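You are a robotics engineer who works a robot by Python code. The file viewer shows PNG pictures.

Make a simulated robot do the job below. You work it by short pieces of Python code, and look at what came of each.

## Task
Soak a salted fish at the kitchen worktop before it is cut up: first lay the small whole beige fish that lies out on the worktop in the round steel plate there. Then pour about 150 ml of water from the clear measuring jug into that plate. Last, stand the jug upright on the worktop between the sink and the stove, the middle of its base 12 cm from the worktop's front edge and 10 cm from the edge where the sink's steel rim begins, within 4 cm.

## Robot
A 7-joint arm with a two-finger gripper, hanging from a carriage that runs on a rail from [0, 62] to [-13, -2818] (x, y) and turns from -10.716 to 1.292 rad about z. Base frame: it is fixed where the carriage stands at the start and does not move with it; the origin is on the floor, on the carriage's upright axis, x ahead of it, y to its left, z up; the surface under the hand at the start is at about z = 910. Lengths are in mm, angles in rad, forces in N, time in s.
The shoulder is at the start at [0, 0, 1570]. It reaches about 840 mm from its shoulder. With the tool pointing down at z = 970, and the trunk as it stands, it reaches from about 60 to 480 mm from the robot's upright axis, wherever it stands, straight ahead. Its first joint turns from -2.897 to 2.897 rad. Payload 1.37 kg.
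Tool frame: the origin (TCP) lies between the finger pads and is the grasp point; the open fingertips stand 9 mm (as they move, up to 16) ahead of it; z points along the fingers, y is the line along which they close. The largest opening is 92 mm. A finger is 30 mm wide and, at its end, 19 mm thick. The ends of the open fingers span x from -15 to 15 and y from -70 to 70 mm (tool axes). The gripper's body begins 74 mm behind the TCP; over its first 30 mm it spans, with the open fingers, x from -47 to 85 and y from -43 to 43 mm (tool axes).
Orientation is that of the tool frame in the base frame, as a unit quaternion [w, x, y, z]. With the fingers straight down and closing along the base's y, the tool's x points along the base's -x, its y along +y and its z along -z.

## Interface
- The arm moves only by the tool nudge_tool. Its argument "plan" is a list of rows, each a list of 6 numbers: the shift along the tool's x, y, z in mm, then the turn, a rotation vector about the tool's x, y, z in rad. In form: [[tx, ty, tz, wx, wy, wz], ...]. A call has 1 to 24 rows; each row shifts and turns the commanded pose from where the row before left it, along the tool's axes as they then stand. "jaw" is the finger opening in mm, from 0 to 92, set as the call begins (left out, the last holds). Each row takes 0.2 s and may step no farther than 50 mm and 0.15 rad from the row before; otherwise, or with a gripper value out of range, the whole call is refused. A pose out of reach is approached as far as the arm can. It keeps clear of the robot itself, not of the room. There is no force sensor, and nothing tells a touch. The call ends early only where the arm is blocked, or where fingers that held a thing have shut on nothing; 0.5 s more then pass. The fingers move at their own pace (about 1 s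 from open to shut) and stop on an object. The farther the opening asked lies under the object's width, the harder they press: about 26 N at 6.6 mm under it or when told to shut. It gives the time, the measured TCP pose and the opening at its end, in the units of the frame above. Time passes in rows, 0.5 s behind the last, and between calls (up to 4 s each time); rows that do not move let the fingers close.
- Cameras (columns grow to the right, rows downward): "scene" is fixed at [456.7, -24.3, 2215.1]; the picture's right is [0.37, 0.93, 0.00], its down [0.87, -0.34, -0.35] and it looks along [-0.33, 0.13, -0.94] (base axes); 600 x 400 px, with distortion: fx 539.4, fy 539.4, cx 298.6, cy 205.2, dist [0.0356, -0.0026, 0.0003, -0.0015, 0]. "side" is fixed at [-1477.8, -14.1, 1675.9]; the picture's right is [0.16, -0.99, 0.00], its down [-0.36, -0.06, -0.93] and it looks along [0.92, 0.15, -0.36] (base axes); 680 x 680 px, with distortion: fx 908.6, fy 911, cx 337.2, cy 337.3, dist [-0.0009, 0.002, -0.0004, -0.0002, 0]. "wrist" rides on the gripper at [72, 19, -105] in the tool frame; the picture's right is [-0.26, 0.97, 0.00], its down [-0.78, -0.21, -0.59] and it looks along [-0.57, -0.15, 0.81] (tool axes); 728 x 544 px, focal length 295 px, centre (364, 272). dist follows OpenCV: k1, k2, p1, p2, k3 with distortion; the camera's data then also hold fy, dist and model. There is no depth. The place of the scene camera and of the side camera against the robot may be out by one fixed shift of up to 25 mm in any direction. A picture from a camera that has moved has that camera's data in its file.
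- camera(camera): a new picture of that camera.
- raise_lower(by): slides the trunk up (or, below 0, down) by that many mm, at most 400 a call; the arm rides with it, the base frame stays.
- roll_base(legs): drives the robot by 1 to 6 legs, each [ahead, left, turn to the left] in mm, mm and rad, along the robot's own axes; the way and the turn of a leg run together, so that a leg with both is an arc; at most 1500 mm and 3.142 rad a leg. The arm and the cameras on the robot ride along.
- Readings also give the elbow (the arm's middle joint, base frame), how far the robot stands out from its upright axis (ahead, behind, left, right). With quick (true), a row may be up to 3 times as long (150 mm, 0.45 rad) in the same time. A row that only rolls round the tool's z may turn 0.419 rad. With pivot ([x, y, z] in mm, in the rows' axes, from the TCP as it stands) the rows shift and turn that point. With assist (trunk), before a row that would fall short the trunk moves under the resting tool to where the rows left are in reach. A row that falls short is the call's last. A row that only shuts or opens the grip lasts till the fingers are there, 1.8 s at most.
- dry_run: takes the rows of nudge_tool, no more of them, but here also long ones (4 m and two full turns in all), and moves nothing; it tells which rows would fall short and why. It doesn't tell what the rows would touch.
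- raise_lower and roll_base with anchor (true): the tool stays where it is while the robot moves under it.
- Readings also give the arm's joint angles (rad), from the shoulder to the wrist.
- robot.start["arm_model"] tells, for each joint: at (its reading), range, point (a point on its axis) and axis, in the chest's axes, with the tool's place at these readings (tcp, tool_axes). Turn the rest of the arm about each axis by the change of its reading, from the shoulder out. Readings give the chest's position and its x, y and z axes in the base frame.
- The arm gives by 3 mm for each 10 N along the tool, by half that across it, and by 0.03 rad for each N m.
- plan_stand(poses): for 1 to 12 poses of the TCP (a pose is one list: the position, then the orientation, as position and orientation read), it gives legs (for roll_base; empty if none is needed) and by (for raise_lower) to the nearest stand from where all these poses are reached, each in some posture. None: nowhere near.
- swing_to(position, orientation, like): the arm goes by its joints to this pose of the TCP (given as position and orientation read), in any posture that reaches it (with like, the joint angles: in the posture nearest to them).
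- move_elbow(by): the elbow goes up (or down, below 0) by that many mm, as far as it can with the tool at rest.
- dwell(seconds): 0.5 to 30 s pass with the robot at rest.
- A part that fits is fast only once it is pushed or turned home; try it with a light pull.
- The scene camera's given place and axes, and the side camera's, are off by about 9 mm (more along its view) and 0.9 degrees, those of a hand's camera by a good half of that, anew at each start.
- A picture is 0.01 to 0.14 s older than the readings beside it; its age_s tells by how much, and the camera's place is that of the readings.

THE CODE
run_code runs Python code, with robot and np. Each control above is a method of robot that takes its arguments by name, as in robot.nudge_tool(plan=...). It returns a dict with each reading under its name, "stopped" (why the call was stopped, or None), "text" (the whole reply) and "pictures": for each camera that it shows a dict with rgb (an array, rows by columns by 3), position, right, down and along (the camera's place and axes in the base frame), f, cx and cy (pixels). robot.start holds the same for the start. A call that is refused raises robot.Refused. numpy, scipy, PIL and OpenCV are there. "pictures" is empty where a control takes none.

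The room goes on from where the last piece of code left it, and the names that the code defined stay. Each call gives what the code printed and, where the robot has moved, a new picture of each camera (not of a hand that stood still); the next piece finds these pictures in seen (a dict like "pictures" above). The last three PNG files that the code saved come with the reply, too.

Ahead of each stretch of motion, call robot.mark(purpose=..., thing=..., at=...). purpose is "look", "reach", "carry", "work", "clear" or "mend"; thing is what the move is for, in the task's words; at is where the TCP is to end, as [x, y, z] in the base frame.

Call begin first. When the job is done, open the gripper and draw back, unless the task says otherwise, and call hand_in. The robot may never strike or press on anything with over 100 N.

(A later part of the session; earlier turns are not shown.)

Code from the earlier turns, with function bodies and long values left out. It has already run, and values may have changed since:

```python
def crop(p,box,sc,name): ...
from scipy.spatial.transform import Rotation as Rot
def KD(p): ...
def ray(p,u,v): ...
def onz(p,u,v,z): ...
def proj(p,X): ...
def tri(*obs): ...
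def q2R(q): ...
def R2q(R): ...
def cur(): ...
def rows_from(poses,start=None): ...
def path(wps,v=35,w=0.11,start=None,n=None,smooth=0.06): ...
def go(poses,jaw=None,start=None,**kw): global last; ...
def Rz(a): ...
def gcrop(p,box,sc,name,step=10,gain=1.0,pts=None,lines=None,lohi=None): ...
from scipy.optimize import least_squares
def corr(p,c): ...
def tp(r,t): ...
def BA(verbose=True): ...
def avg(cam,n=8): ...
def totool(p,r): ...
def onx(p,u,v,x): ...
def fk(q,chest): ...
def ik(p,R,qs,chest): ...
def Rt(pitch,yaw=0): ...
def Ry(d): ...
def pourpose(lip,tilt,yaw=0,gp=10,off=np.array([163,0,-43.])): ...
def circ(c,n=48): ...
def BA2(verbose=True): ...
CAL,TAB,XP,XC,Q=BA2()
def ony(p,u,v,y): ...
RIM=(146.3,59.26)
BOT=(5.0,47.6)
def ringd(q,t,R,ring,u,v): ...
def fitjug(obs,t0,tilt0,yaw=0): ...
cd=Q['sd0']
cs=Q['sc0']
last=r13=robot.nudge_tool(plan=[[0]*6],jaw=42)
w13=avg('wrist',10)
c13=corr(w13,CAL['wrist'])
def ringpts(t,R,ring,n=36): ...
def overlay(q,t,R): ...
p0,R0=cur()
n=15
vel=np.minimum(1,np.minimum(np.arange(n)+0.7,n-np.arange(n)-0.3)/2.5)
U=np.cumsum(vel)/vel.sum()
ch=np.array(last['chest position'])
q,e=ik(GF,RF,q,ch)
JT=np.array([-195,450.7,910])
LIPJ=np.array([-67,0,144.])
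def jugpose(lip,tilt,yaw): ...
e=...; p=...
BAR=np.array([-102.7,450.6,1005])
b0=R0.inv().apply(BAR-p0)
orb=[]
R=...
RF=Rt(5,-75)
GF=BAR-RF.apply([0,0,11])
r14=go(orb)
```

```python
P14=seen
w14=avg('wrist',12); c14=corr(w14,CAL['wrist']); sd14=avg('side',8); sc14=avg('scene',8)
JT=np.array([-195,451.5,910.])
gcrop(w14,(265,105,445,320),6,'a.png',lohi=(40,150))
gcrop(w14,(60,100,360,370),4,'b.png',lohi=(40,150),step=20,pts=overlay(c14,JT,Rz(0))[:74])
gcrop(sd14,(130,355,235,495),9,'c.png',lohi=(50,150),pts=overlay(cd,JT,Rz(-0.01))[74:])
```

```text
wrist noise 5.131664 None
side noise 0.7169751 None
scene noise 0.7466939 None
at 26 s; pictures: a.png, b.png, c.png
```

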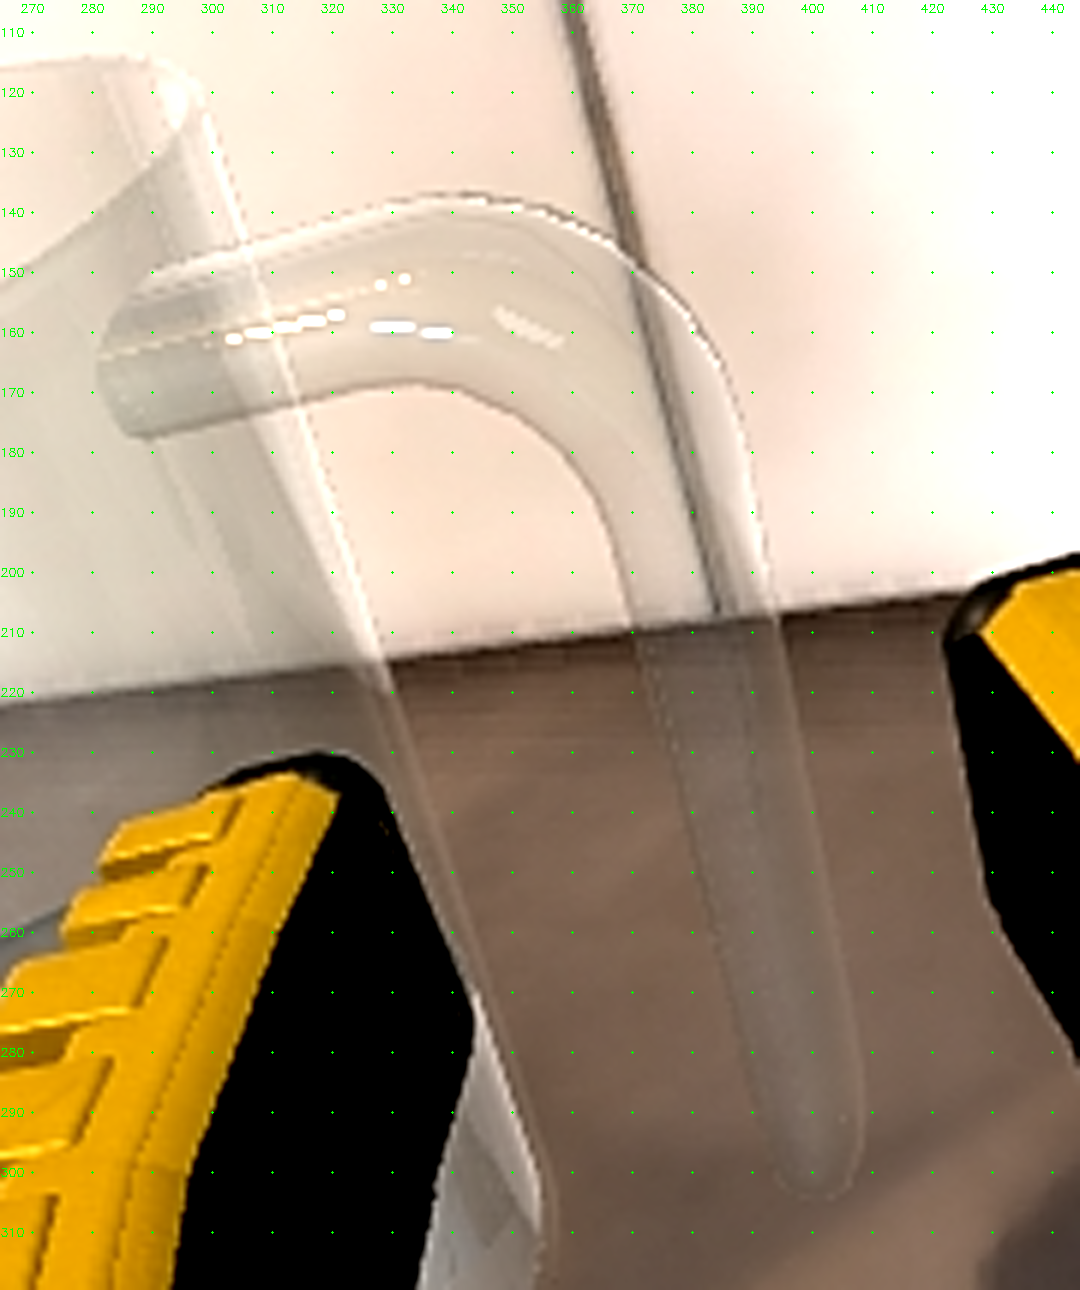

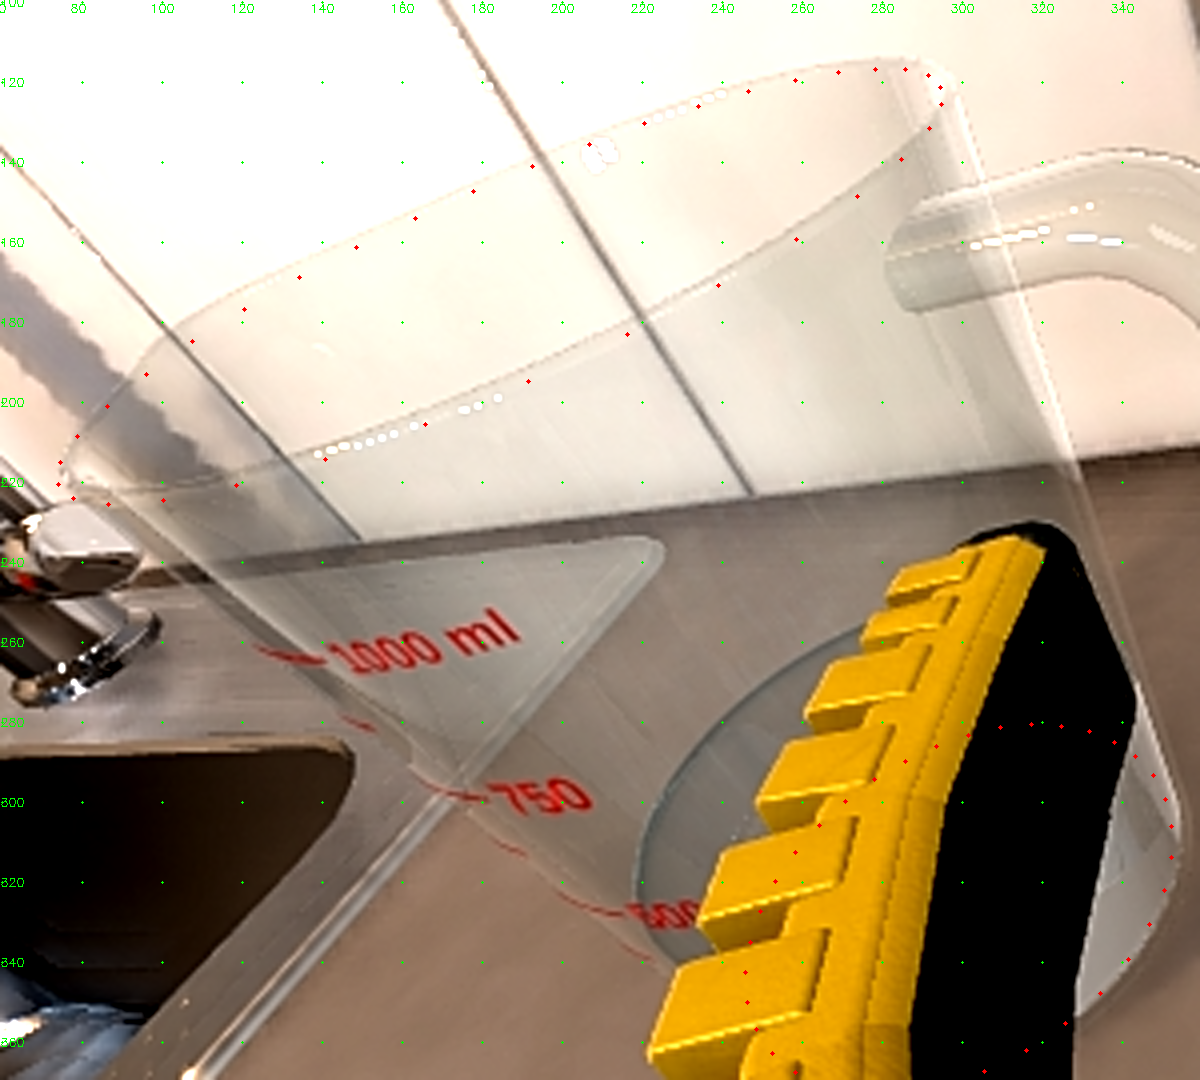

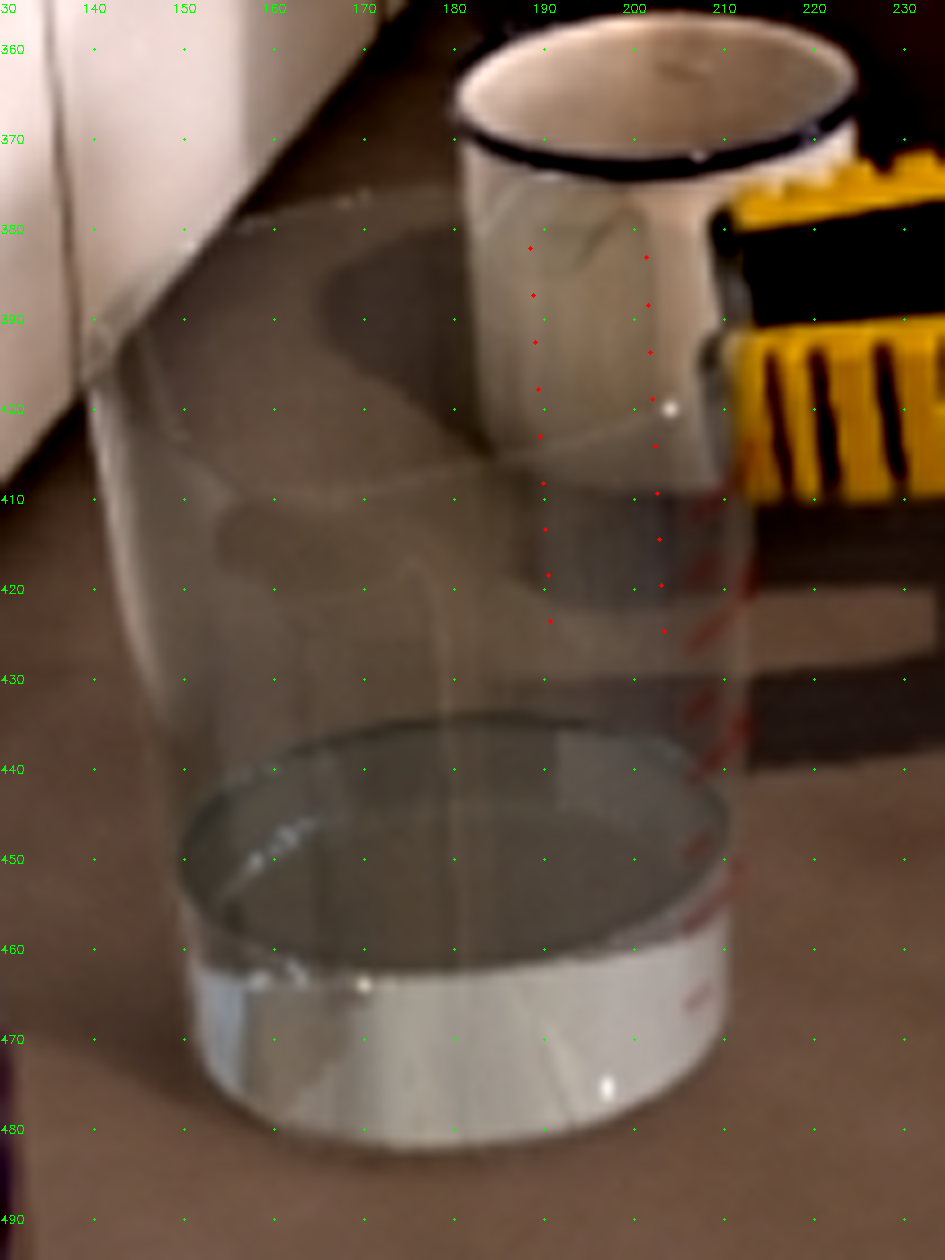

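```python
p,R=cur()
for a,b in[((370,210),(393.3,204.5)),((376.5,236),(398.3,231)),((382.5,262),(403.3,257)),((389.5,290),(408.3,286))]:
    A,B=ony(c14,*a,450.6),ony(c14,*b,450.6); print(A,B,np.linalg.norm(A-B),R.inv().apply((A+B)/2-p))
print('arm',ony(c14,320,141,450.6),ony(c14,325,169.5,450.6),'corner',ony(c14,366,193,450.6))
print('wall',ony(c14,329.5,220,451.5),ony(c14,299,123,451.5))
def oncone(q,u,v,t,R,r0=49.0,k=(59.3-49.0)/146.3,far=False):
    o,d=ray(q,u,v); o=R.inv().apply(o-t); d=R.inv().apply(d)
    a=d[0]**2+d[1]**2-(k*d[2])**2; b=2*(o[0]*d[0]+o[1]*d[1]-(r0+k*o[2])*k*d[2]); c=o[0]**2+o[1]**2-(r0+k*o[2])**2
    s=(-b+(1 if far else -1)*np.sqrt(max(0,b*b-4*a*c)))/(2*a); return o+s*d
print('marks wrist',[oncone(c14,u,v,JT,Rz(0)) for u,v in[(140,264.6),(180,299.3),(214,328)]])
J0=np.array([-229.8,451,910.])
M=np.array([oncone(cd,200.5,v,J0,Rz(0)) for v in[476.5,467.3,458.8,450.8,443.2,435.5,427.9,420.9]]);print(M)
print('spout',onz(Q['w7'],376,136.3,1056)-J0,onz(cd,155,420,1056)-J0,tri((Q['w7'],376,136.3),(Q['w8'],347,7),(cd,155,420))[0]-J0)
print([ (onz(Q['w7'],u,v,1056)-J0)[:2] for u,v in[(330,173.5),(340,162.5),(350,153.5),(360,144.5),(370,138),(380,136),(390,137.5),(400,139.5),(411,141.5),(426,146),(440,158.5)]])
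```

```text
[-104.492  450.6   1013.961] [ -91.604  450.6   1015.556] 12.98657136228221 [ 9.003  2.486 37.264]
[-105.17   450.6    996.946] [-92.235 450.6   999.055] 13.105815084442554 [-7.672  1.81  38.92 ]
[-106.264  450.6    977.298] [-92.895 450.6   980.352] 13.713868193569704 [-26.75    0.912  40.848]
[-107.285  450.6    952.357] [-94.131 450.6   955.802] 13.59820670855626 [-51.368  -0.245  43.335]
arm [-118.312  450.6   1052.573] [-120.996  450.6   1039.234] corner [-103.969  450.6   1023.879]
wall [-129.931  451.5   1010.05 ] [-125.55   451.5   1061.604]
marks wrist [array([ -4.182, -57.515, 123.11 ]), array([ -4.806, -55.594,  96.606]), array([ -4.571, -53.641,  68.683])]
[[-13.019 -48.643  19.25 ]
 [-13.849 -49.696  36.781]
 [-14.6   -50.656  52.816]
 [-15.294 -51.55   67.767]
 [-15.943 -52.39   81.847]
 [-16.59  -53.233  95.992]
 [-17.22  -54.056 109.835]
 [-17.791 -54.808 122.484]]
spout [-71.283   4.65  146.   ] [-71.229  -0.997 146.   ] [-69.228   4.215 145.816]
[array([-33.227, -48.482]), array([-45.839, -37.016]), array([-55.588, -25.417]), array([-65.553, -13.562]), array([-71.462,  -1.92 ]), array([-69.761,   8.821]), array([-62.329,  18.53 ]), array([-54.37 ,  27.767]), array([-46.26 ,  37.587]), array([-33.135,  49.825]), array([-10.407,  57.964])]
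at 26 s; pictures: none, as the robot has not moved
```

```python
print('tips in side',proj(cd,[tp(r14,[0,-24,15]),tp(r14,[0,24,15])]))
RF=Rt(5,-75)*Rot.from_euler('z',np.radians(2))
GF=tp(r14,[-3,1.8,28]); print(GF)
robot.mark(purpose='reach',thing='clear measuring jug',at=GF.tolist())
r15=go(path([(GF,RF)],v=9),jaw=29)
```

```text
tips in side [[209.079 398.372]
 [209.9   386.441]]
[ -96.067  440.476 1003.626]
time: 27.2
position: [-98.2, 440.0, 1002.8]
orientation: [-0.542, 0.459, 0.577, 0.404]
grip_width: 29.7
joint angles: [-1.676, -0.36, 0.18, 1.613, 1.862, -0.161, 1.293]
elbow: [6.0, -50.1, 1154.8]
joints allow a turn about the tool's z of: [2.443, -4.363]
trunk travel left (down, up): [-499.0, 161.0]
robot x, y, heading: [-1.1, -0.3, 0.002]
stands out: [290.0, 133.0, 464.0, 122.0]
chest position: [0.1, -0.6, 1460.5]
chest axes: [[1.0, 0.0, 0.0], [0.0, 1.0, 0.0], [0.0, 0.0, 1.0]]
at 27 s; pictures: scene, wrist, side
```

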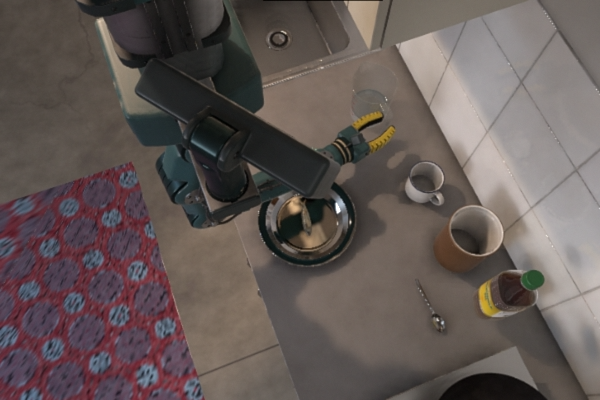

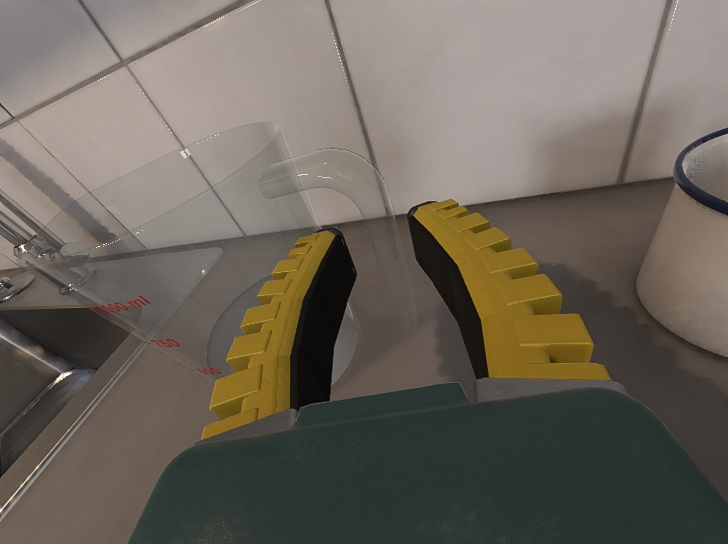

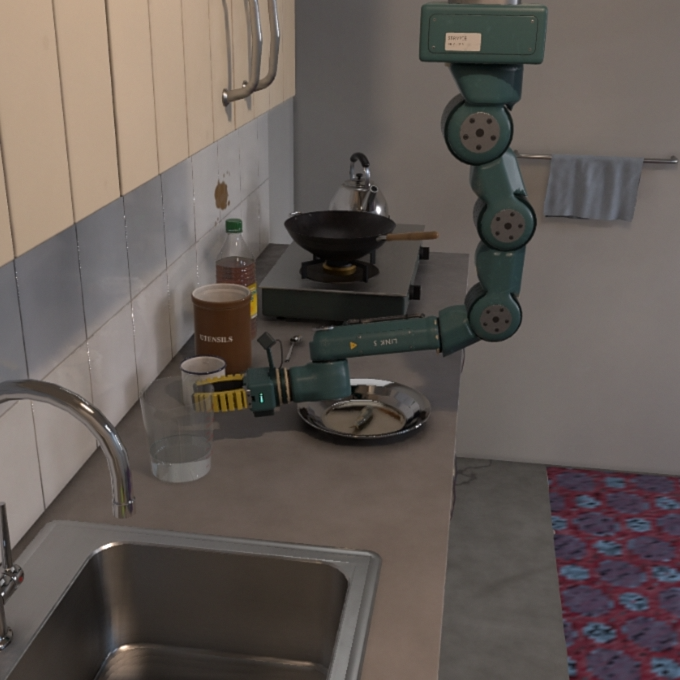

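```python
P15=seen
w15=avg('wrist',10); sd15=avg('side',6)
last=r16=robot.nudge_tool(plan=[[0]*6],jaw=0); print(last['text'])
w16=avg('wrist',10); sd16=avg('side',6)
gcrop(sd15,(170,360,250,440),9,'a.png',lohi=(20,160))
gcrop(sd16,(170,360,250,440),9,'b.png',lohi=(20,160))
gcrop(w16,(250,130,470,350),4.5,'c.png',lohi=(10,150),step=20)
```

```text
wrist noise 5.5403194 None
side noise 0.6889628 None
time: 28.0
position: [-98.2, 440.4, 1003.1]
orientation: [-0.542, 0.461, 0.576, 0.402]
grip_width: 1.2
joint angles: [-1.676, -0.356, 0.178, 1.614, 1.869, -0.159, 1.292]
elbow: [5.6, -45.8, 1156.4]
joints allow a turn about the tool's z of: [2.443, -4.363]
trunk travel left (down, up): [-499.0, 161.0]
robot x, y, heading: [-1.1, -0.3, 0.002]
stands out: [290.0, 126.0, 461.0, 121.0]
chest position: [-0.0, -0.5, 1460.5]
chest axes: [[1.0, 0.0, -0.0001], [0.0, 1.0, 0.0001], [0.0001, -0.0001, 1.0]]
wrist noise 2.8517344 None
side noise 0.68850976 None
at 28 s; pictures: scene, wrist, side, a.png, b.png, c.png
```

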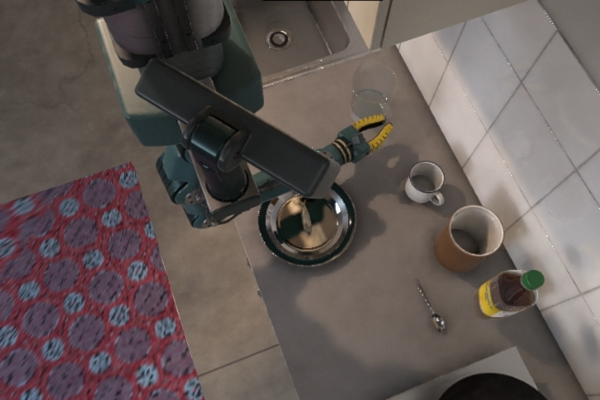

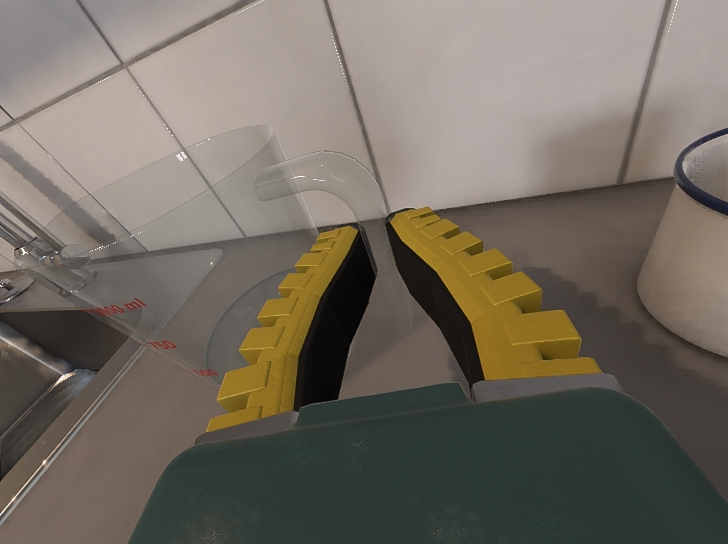

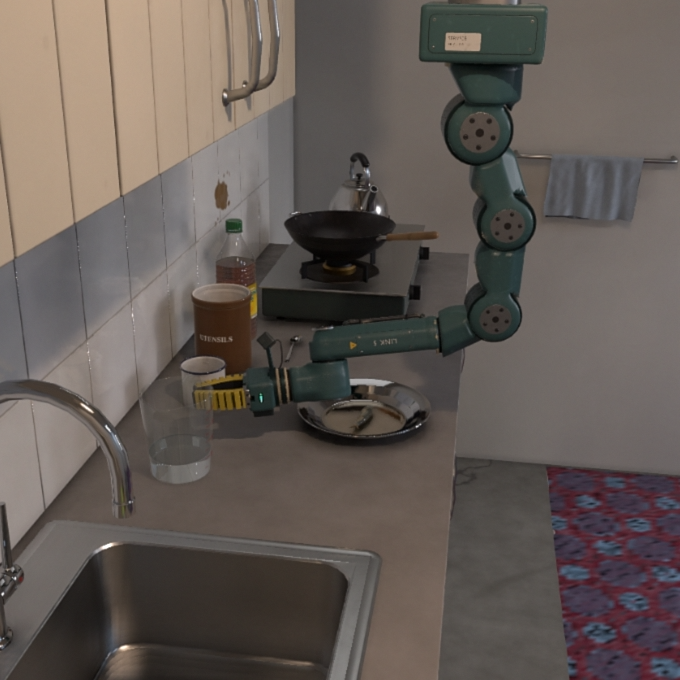

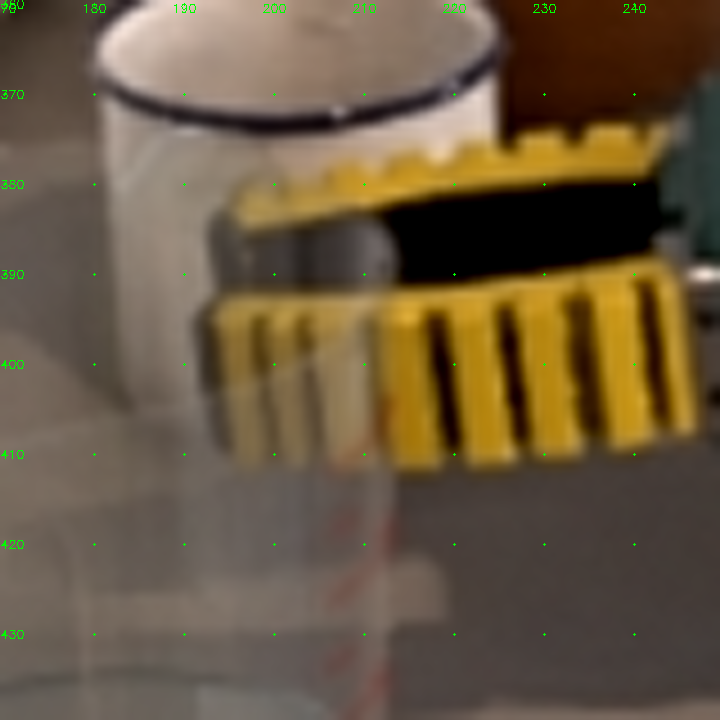

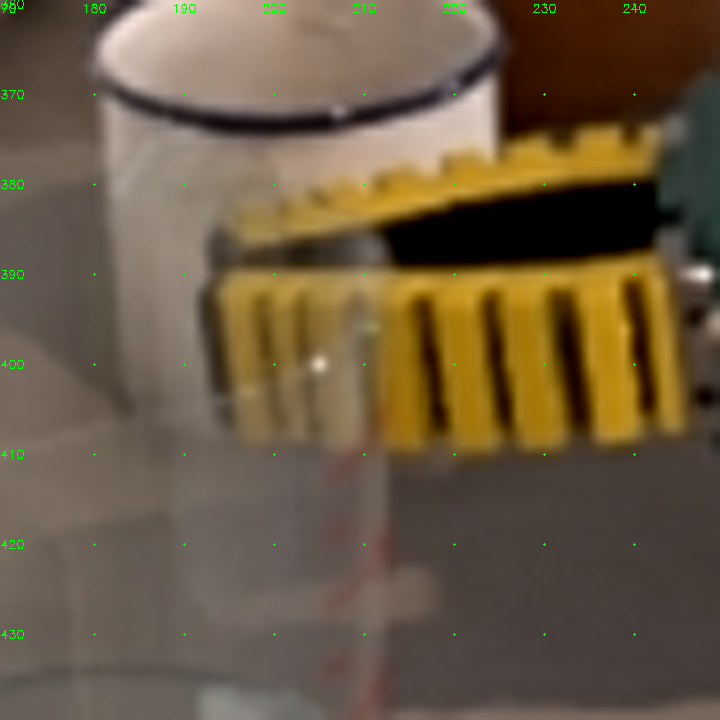

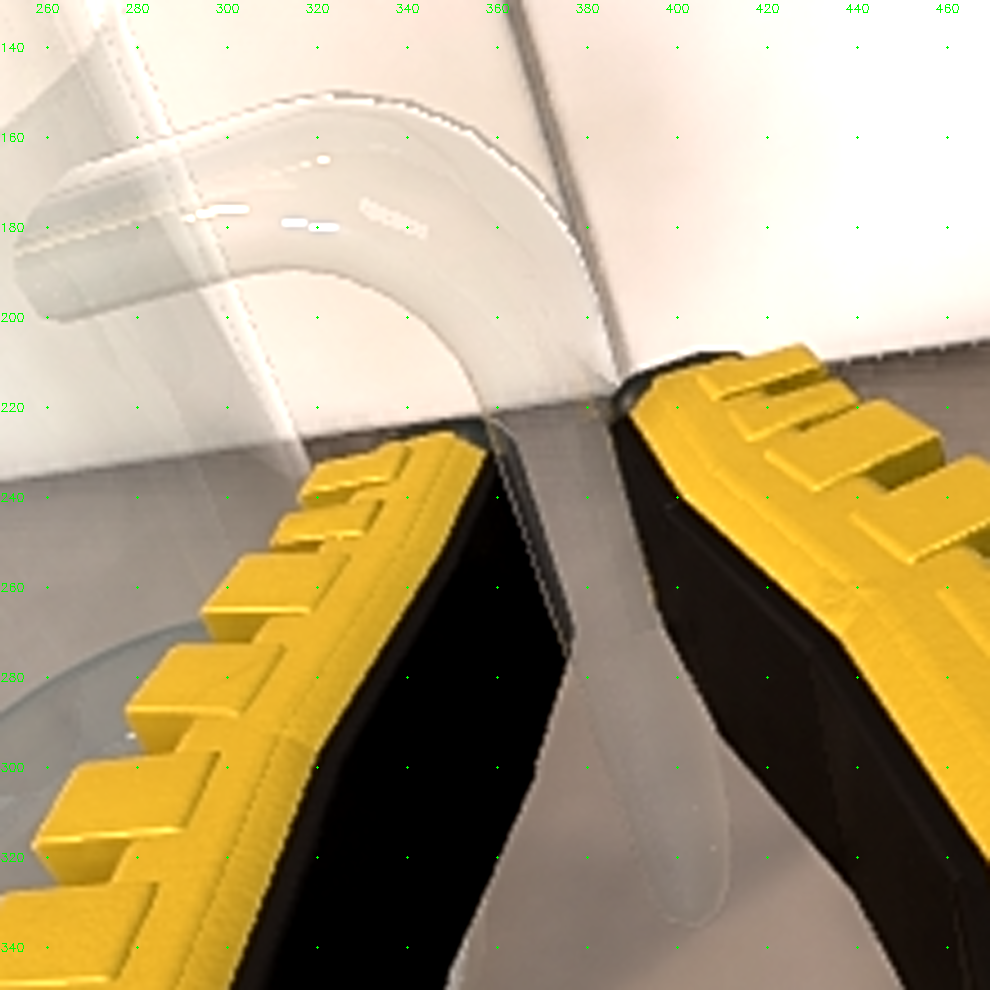

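```python
P16=seen
robot.mark(purpose='carry',thing='clear measuring jug',at=[185,162,1120])
p,R=cur()
r17=go(path([(p+[0,0,30],R)],v=9))
```

```text
time: 29.6
position: [-98.8, 440.1, 1034.0]
orientation: [-0.543, 0.458, 0.578, 0.402]
grip_width: 0.0
joint angles: [-1.737, -0.586, 0.578, 1.491, 1.611, -0.098, 1.555]
elbow: [8.4, -53.0, 1177.3]
joints allow a turn about the tool's z of: [2.443, -5.934]
trunk travel left (down, up): [-499.0, 161.0]
robot x, y, heading: [-1.1, -0.3, 0.002]
stands out: [290.0, 125.0, 461.0, 160.0]
chest position: [0.2, -0.7, 1460.5]
chest axes: [[1.0, 0.0, 0.0001], [0.0, 1.0, -0.0002], [-0.0001, 0.0002, 1.0]]
at 30 s; pictures: scene, wrist, side
```

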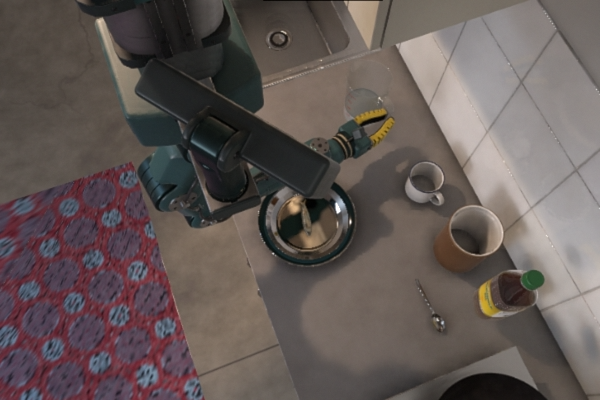

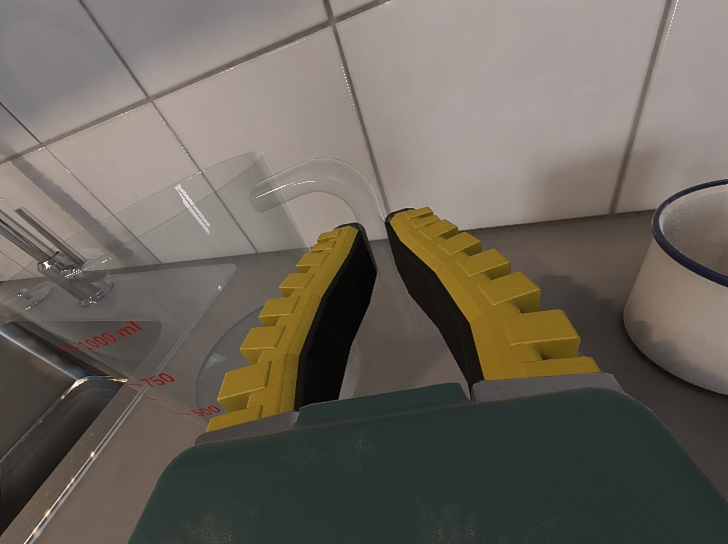

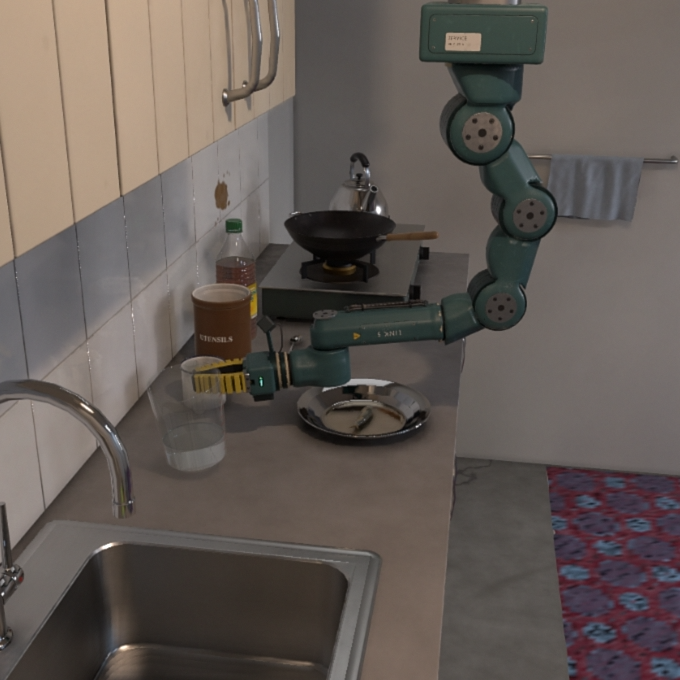

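```python
P17=seen
w17=avg('wrist',10); sd17=avg('side',8); sc17=avg('scene',8); c17=corr(w17,CAL['wrist'])
gcrop(w17,(0,130,440,430),3,'a.png',lohi=(30,150),step=20)
gcrop(sd17,(135,345,250,485),8,'b.png',lohi=(45,150))
gcrop(sc17,(335,50,410,150),11,'c.png',lohi=(70,160))
```

```text
wrist noise 4.357003 None
side noise 0.717352 None
scene noise 0.74633574 None
at 30 s; pictures: a.png, b.png, c.png
```

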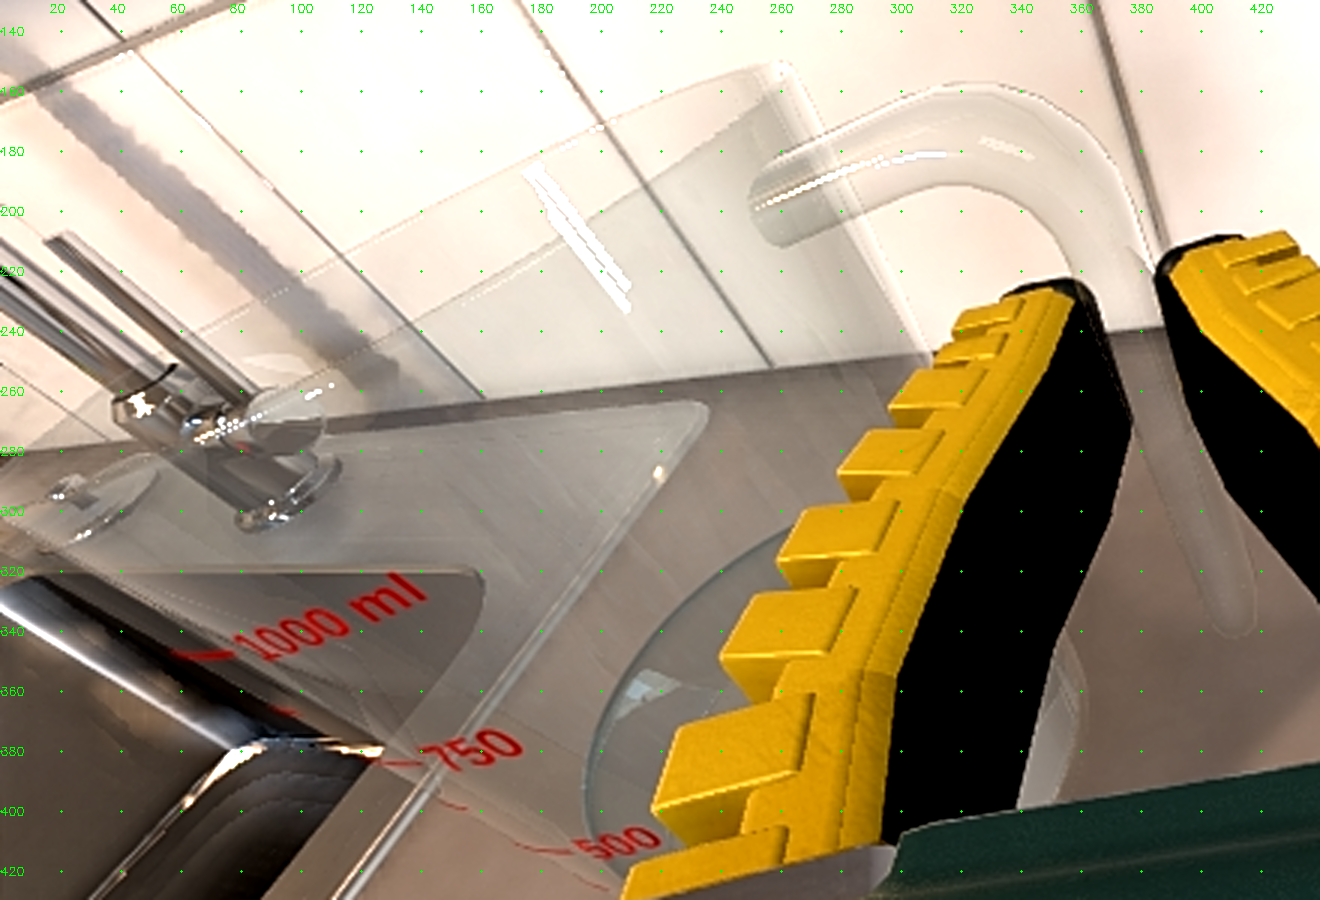

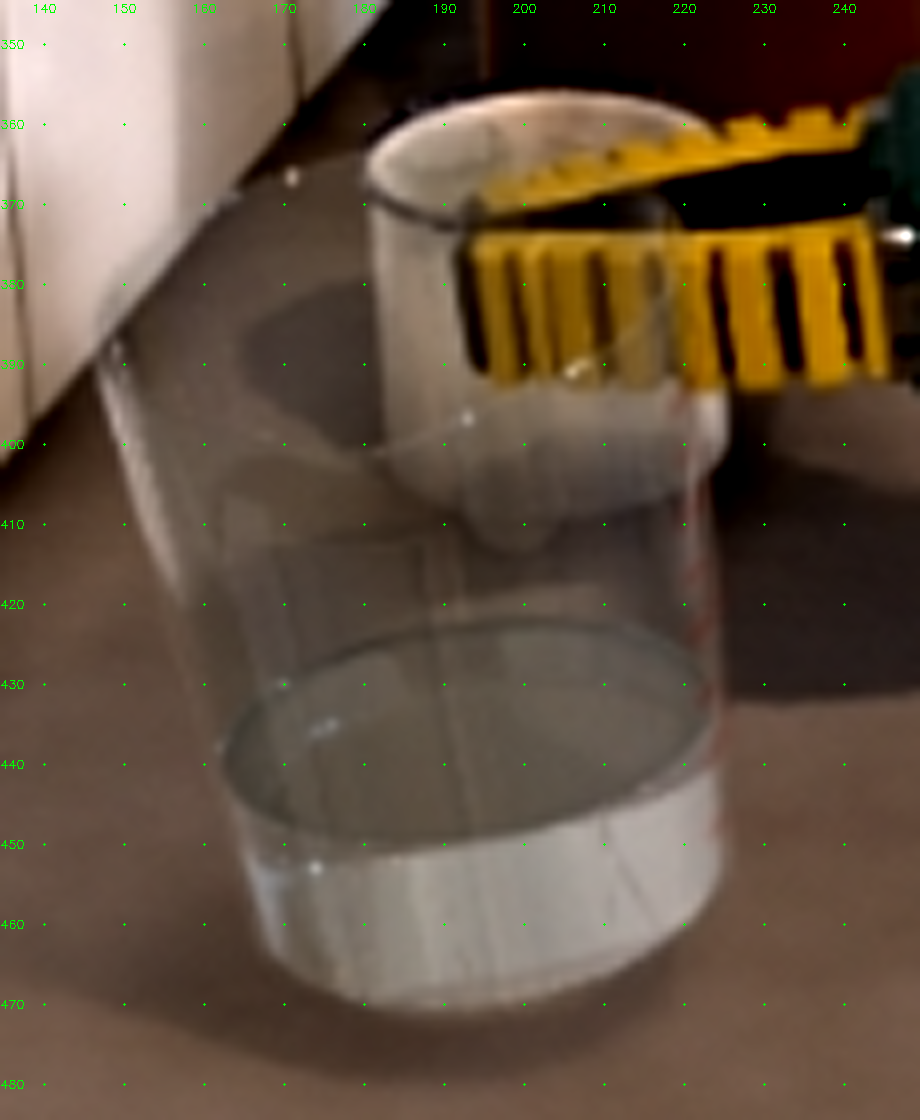

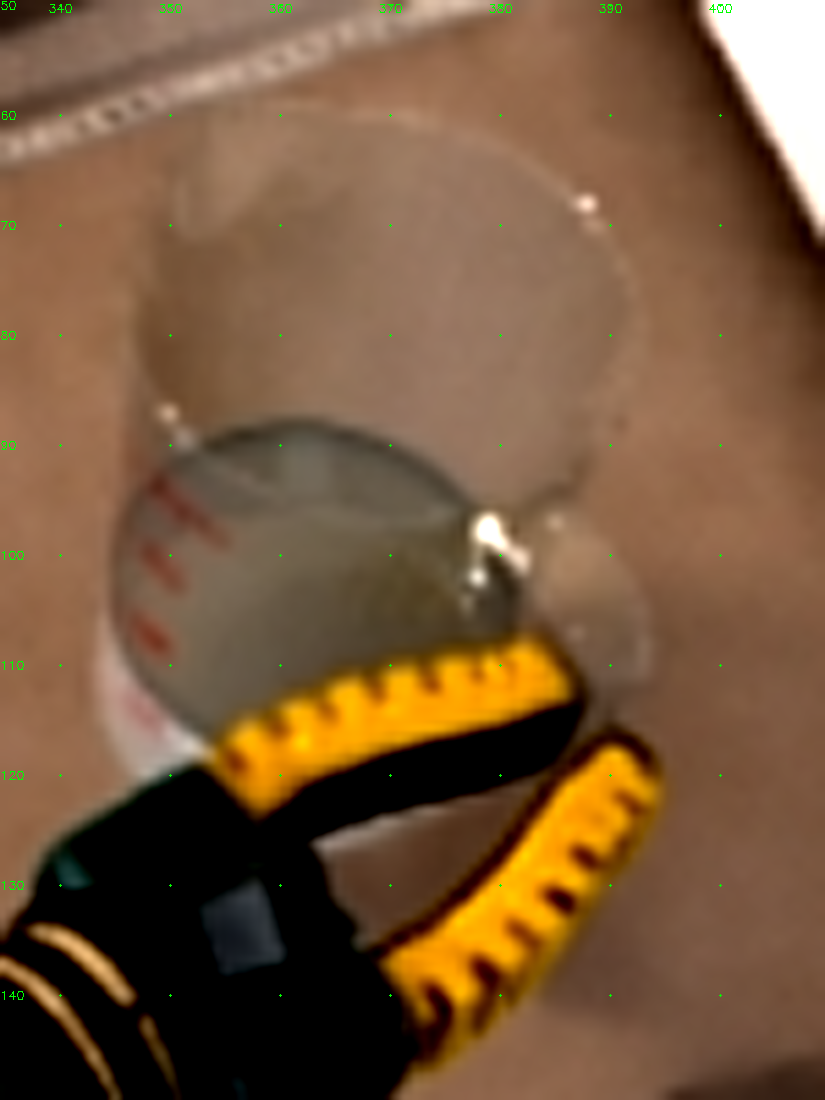

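```python
from scipy.ndimage import gaussian_filter, map_coordinates
# reference pose in w14 (upright)
o14=[(c14,RIM,[(297.8,122),(286,114),(240,122.5),(180,145),(270,150),(220,179.5),(180,198.7),(140,212.7),(105,221)],1),(c14,BOT,[(350,327),(340,342),(330,352)],1.5)]
s=least_squares(lambda t:np.concatenate([ringd(q,t,Rz(0),ring,*np.array(pts,float).T)/sg for q,ring,pts,sg in o14]),JT); print(s.x,s.fun); JT14=s.x
YAW14=np.arctan2(450.6-451.5,95)
def red(p,sg):
    a=p['rgb'].astype(float); r=(a[...,0]-a[...,1])/(a[...,0]+a[...,1]+10); r[(a[...,1]-a[...,2])>18]=0
    return gaussian_filter(np.clip(r-0.14,0,1),sg)
th,zz=np.meshgrid(np.radians(np.arange(-115,-48,0.7)),np.arange(60,132,0.7)); rr=49+zz*(59.3-49)/146.3
TX=np.c_[(rr*np.cos(th)).ravel(),(rr*np.sin(th)).ravel(),zz.ravel()]
U14=proj(c14,Rz(YAW14).apply(TX)+JT14)
def samp(im,U): return map_coordinates(im,[U[:,1],U[:,0]],order=1,mode='nearest')
keep=samp(red(w14,3),U14)>0.012; TX=TX[keep];U14=U14[keep]; print(len(TX))
LM=[Rz(0).apply(oncone(c14,u,v,JT14,Rz(YAW14))) for u,v in[(182.5,252),(140,264.6),(180,299.3),(201,297.7),(214,328)]]
LM+= [Rz(-YAW14).apply(ony(c14,u,v,JT14[1]-0.9)-JT14) for u,v in[(400.5,304.3)]]
LM=np.array(LM); print(LM)
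def fit6(q,img,lm,rings,t0,R0,photo=True):
    def mk(x): return t0+x[:3],Rot.from_rotvec(x[3:]/100)*R0
    x=np.zeros(6)
    for sg in ((None,2.5,1.2) if photo else (None,)):
        if sg is None and lm is None: continue
        if sg: ref=samp(red(w14,sg),U14); im=red(img,sg*1.25)
        def f(x):
            t,R=mk(x); r=[ringd(qq,t,R,ring,*np.array(pts,float).T)/s_ for qq,ring,pts,s_ in rings]
            if lm is not None:
                for i,uv in lm.items(): r.append((proj(q,R.apply(LM[i])+t)[0]-uv)/1.5)
            if sg: r.append((samp(im,proj(q,R.apply(TX)+t))-ref)*8)
            return np.concatenate(r)
        s=least_squares(f,x,loss='soft_l1',diff_step=None); x=s.x
    t,R=mk(x); print('t',t,'yaw,tilt,roll',R.as_euler('ZYX',degrees=True)*[1,-1,1],'cost',s.cost,'sd',np.sqrt(np.diag(np.linalg.inv(s.jac.T@s.jac))))
    return t,R
rings=[(c17,RIM,[(263,151),(240,154.5),(180,180),(100,220),(240,172),(160,230),(100,264.5)],1),
(cd,RIM,[(146.7,386),(163,369),(171,366),(208,391),(219,372)],.7),(cd,BOT,[(190,471.3),(175,468),(210,467.5),(220,460.5)],.7),
(cs,RIM,[(392.8,79),(346.9,80),(371,97.3),(388,67.7),(349.6,87.3),(360,95)],.6)]
t17,R17=fit6(c17,w17,{0:(132.5,321),1:(77,348.3),2:(138.5,384),3:(165.5,378),4:(189,413.7),5:(411.5,342.3)},rings,np.array([-183,425,930.]),Rz(0.22))
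print('lowest',ringpts(t17,R17,(0,48))[:,2].min())
def intool(r,t,R):
    Rt_=q2R(r['orientation']); return Rt_.inv().apply(t-r['position']),Rt_.inv()*R
tj,Rj=intool(r17,t17,R17); print(tj,Rj.as_matrix(),'bar',Rj.apply([95,0,93])+tj)
gcrop(w17,(0,130,440,430),3,'a.png',lohi=(30,150),step=20,pts=np.r_[overlay(c17,t17,R17)[:74],proj(c17,R17.apply(LM)+t17)])
```

```text
[-193.373  452.301  910.766] [-0.018  0.412  0.272  0.211 -0.41  -0.005  0.904  0.307 -0.225 -0.003 -0.196 -0.192]
1175
[[ 20.206 -54.119 124.536]
 [ -8.147 -56.953 121.194]
 [ -9.038 -54.88   94.023]
 [  7.79  -55.188  95.667]
 [ -8.823 -52.88   65.491]
 [ 90.457  -0.043  26.055]]
t [-188.588  427.695  933.642] yaw,tilt,roll [11.807  3.457 -4.869] cost 67.50531506925698 sd [0.725 0.318 0.243 0.252 0.446 0.783]
lowest 928.6667921500881
[-101.873  -86.627   20.128] [[ 0.088  0.005  0.996]
 [ 0.994  0.062 -0.088]
 [-0.062  0.998  0.001]] bar [-0.9   -0.346 14.3  ]
at 30 s; pictures: a.png
```

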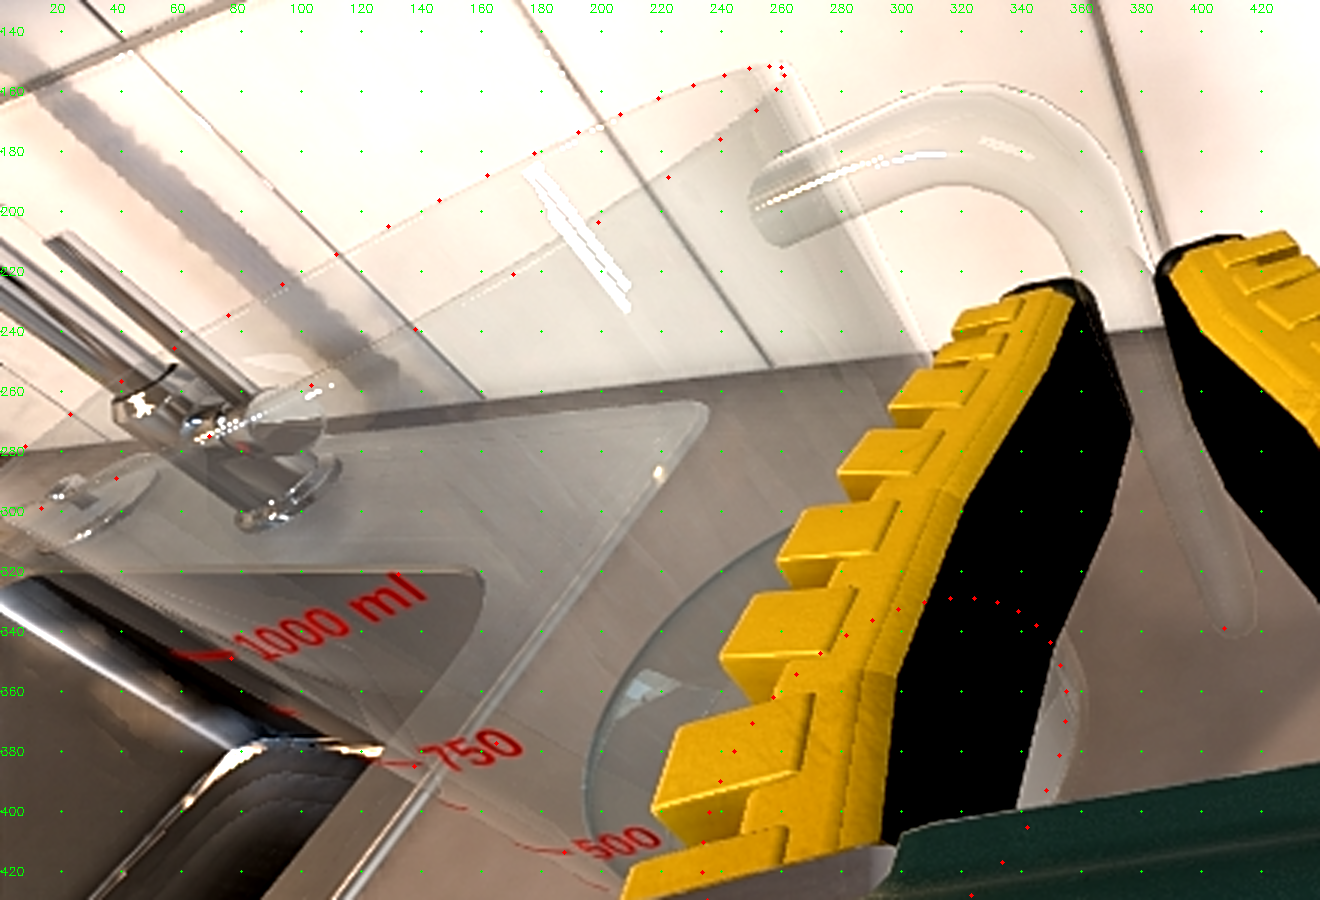

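```python
gcrop(w15,(0,105,440,400),3,'a.png',lohi=(30,150),step=20)
gcrop(sc14,(340,50,410,135),12,'b.png',lohi=(75,155))
gcrop(w14,(330,0,728,340),3,'c.png',gain=1.6,step=20)
def section(z,Hs=146.0,sp=11.0,z_s=95):
    a=np.linspace(-np.pi,np.pi,361)[:-1]; r=46.5+0.078*z
    return a,r+sp*np.clip((z-z_s)/(Hs-z_s),0,1)**1.5*np.exp(-(a/0.36)**2)
def makevox(sp=11.0,z_s=95,z0=3.0,H=146.0):
    g=np.arange(-74.5,65,1.); X,Y=np.meshgrid(g,np.arange(-64.5,65,1.)); A=np.arctan2(Y,-X); Rr=np.hypot(X,Y); out=[]
    for z in np.arange(z0+.5,H,1.):
        m=Rr<46.5+0.078*z+sp*np.clip((z-z_s)/(H-z_s),0,1)**1.5*np.exp(-(A/0.36)**2); out.append(np.c_[X[m],Y[m],np.full(m.sum(),z)])
    return np.concatenate(out).astype(np.float32),np.array([-(46.5+0.078*H+sp),0,H])
VOX,LIP=makevox(); print('V0',(VOX[:,2]<41.6).sum()/1e3,[(VOX[:,2]<z).sum()/1e3 for z in(19.3,36.8,68,96,122.6)])
def cap(tilt,V=VOX,L=LIP):
    up=Ry(-tilt).inv().apply([0,0,1]); return (V@up.astype(np.float32)<L@up).sum()/1e3
V2,L2=makevox(sp=0); V3,L3=makevox(z_s=120)
for t in range(56,80,2): print(t,cap(t),cap(t,V3,L3),cap(t,V2,L2))
```

```text
V0 285.428 [np.float64(112.776), np.float64(246.808), np.float64(496.128), np.float64(742.298), np.float64(1001.128)]
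56 347.798 344.792 469.046
58 302.758 300.002 423.718
60 259.372 256.95 378.662
62 218.876 216.84 335.474
64 180.772 179.138 293.75
66 145.696 144.592 254.03
68 113.302 112.674 216.074
70 84.388 84.166 180.43
72 58.758 58.724 146.84
74 37.304 37.304 115.868
76 19.774 19.774 86.826
78 7.416 7.416 61.506
at 30 s; pictures: a.png, b.png, c.png
```

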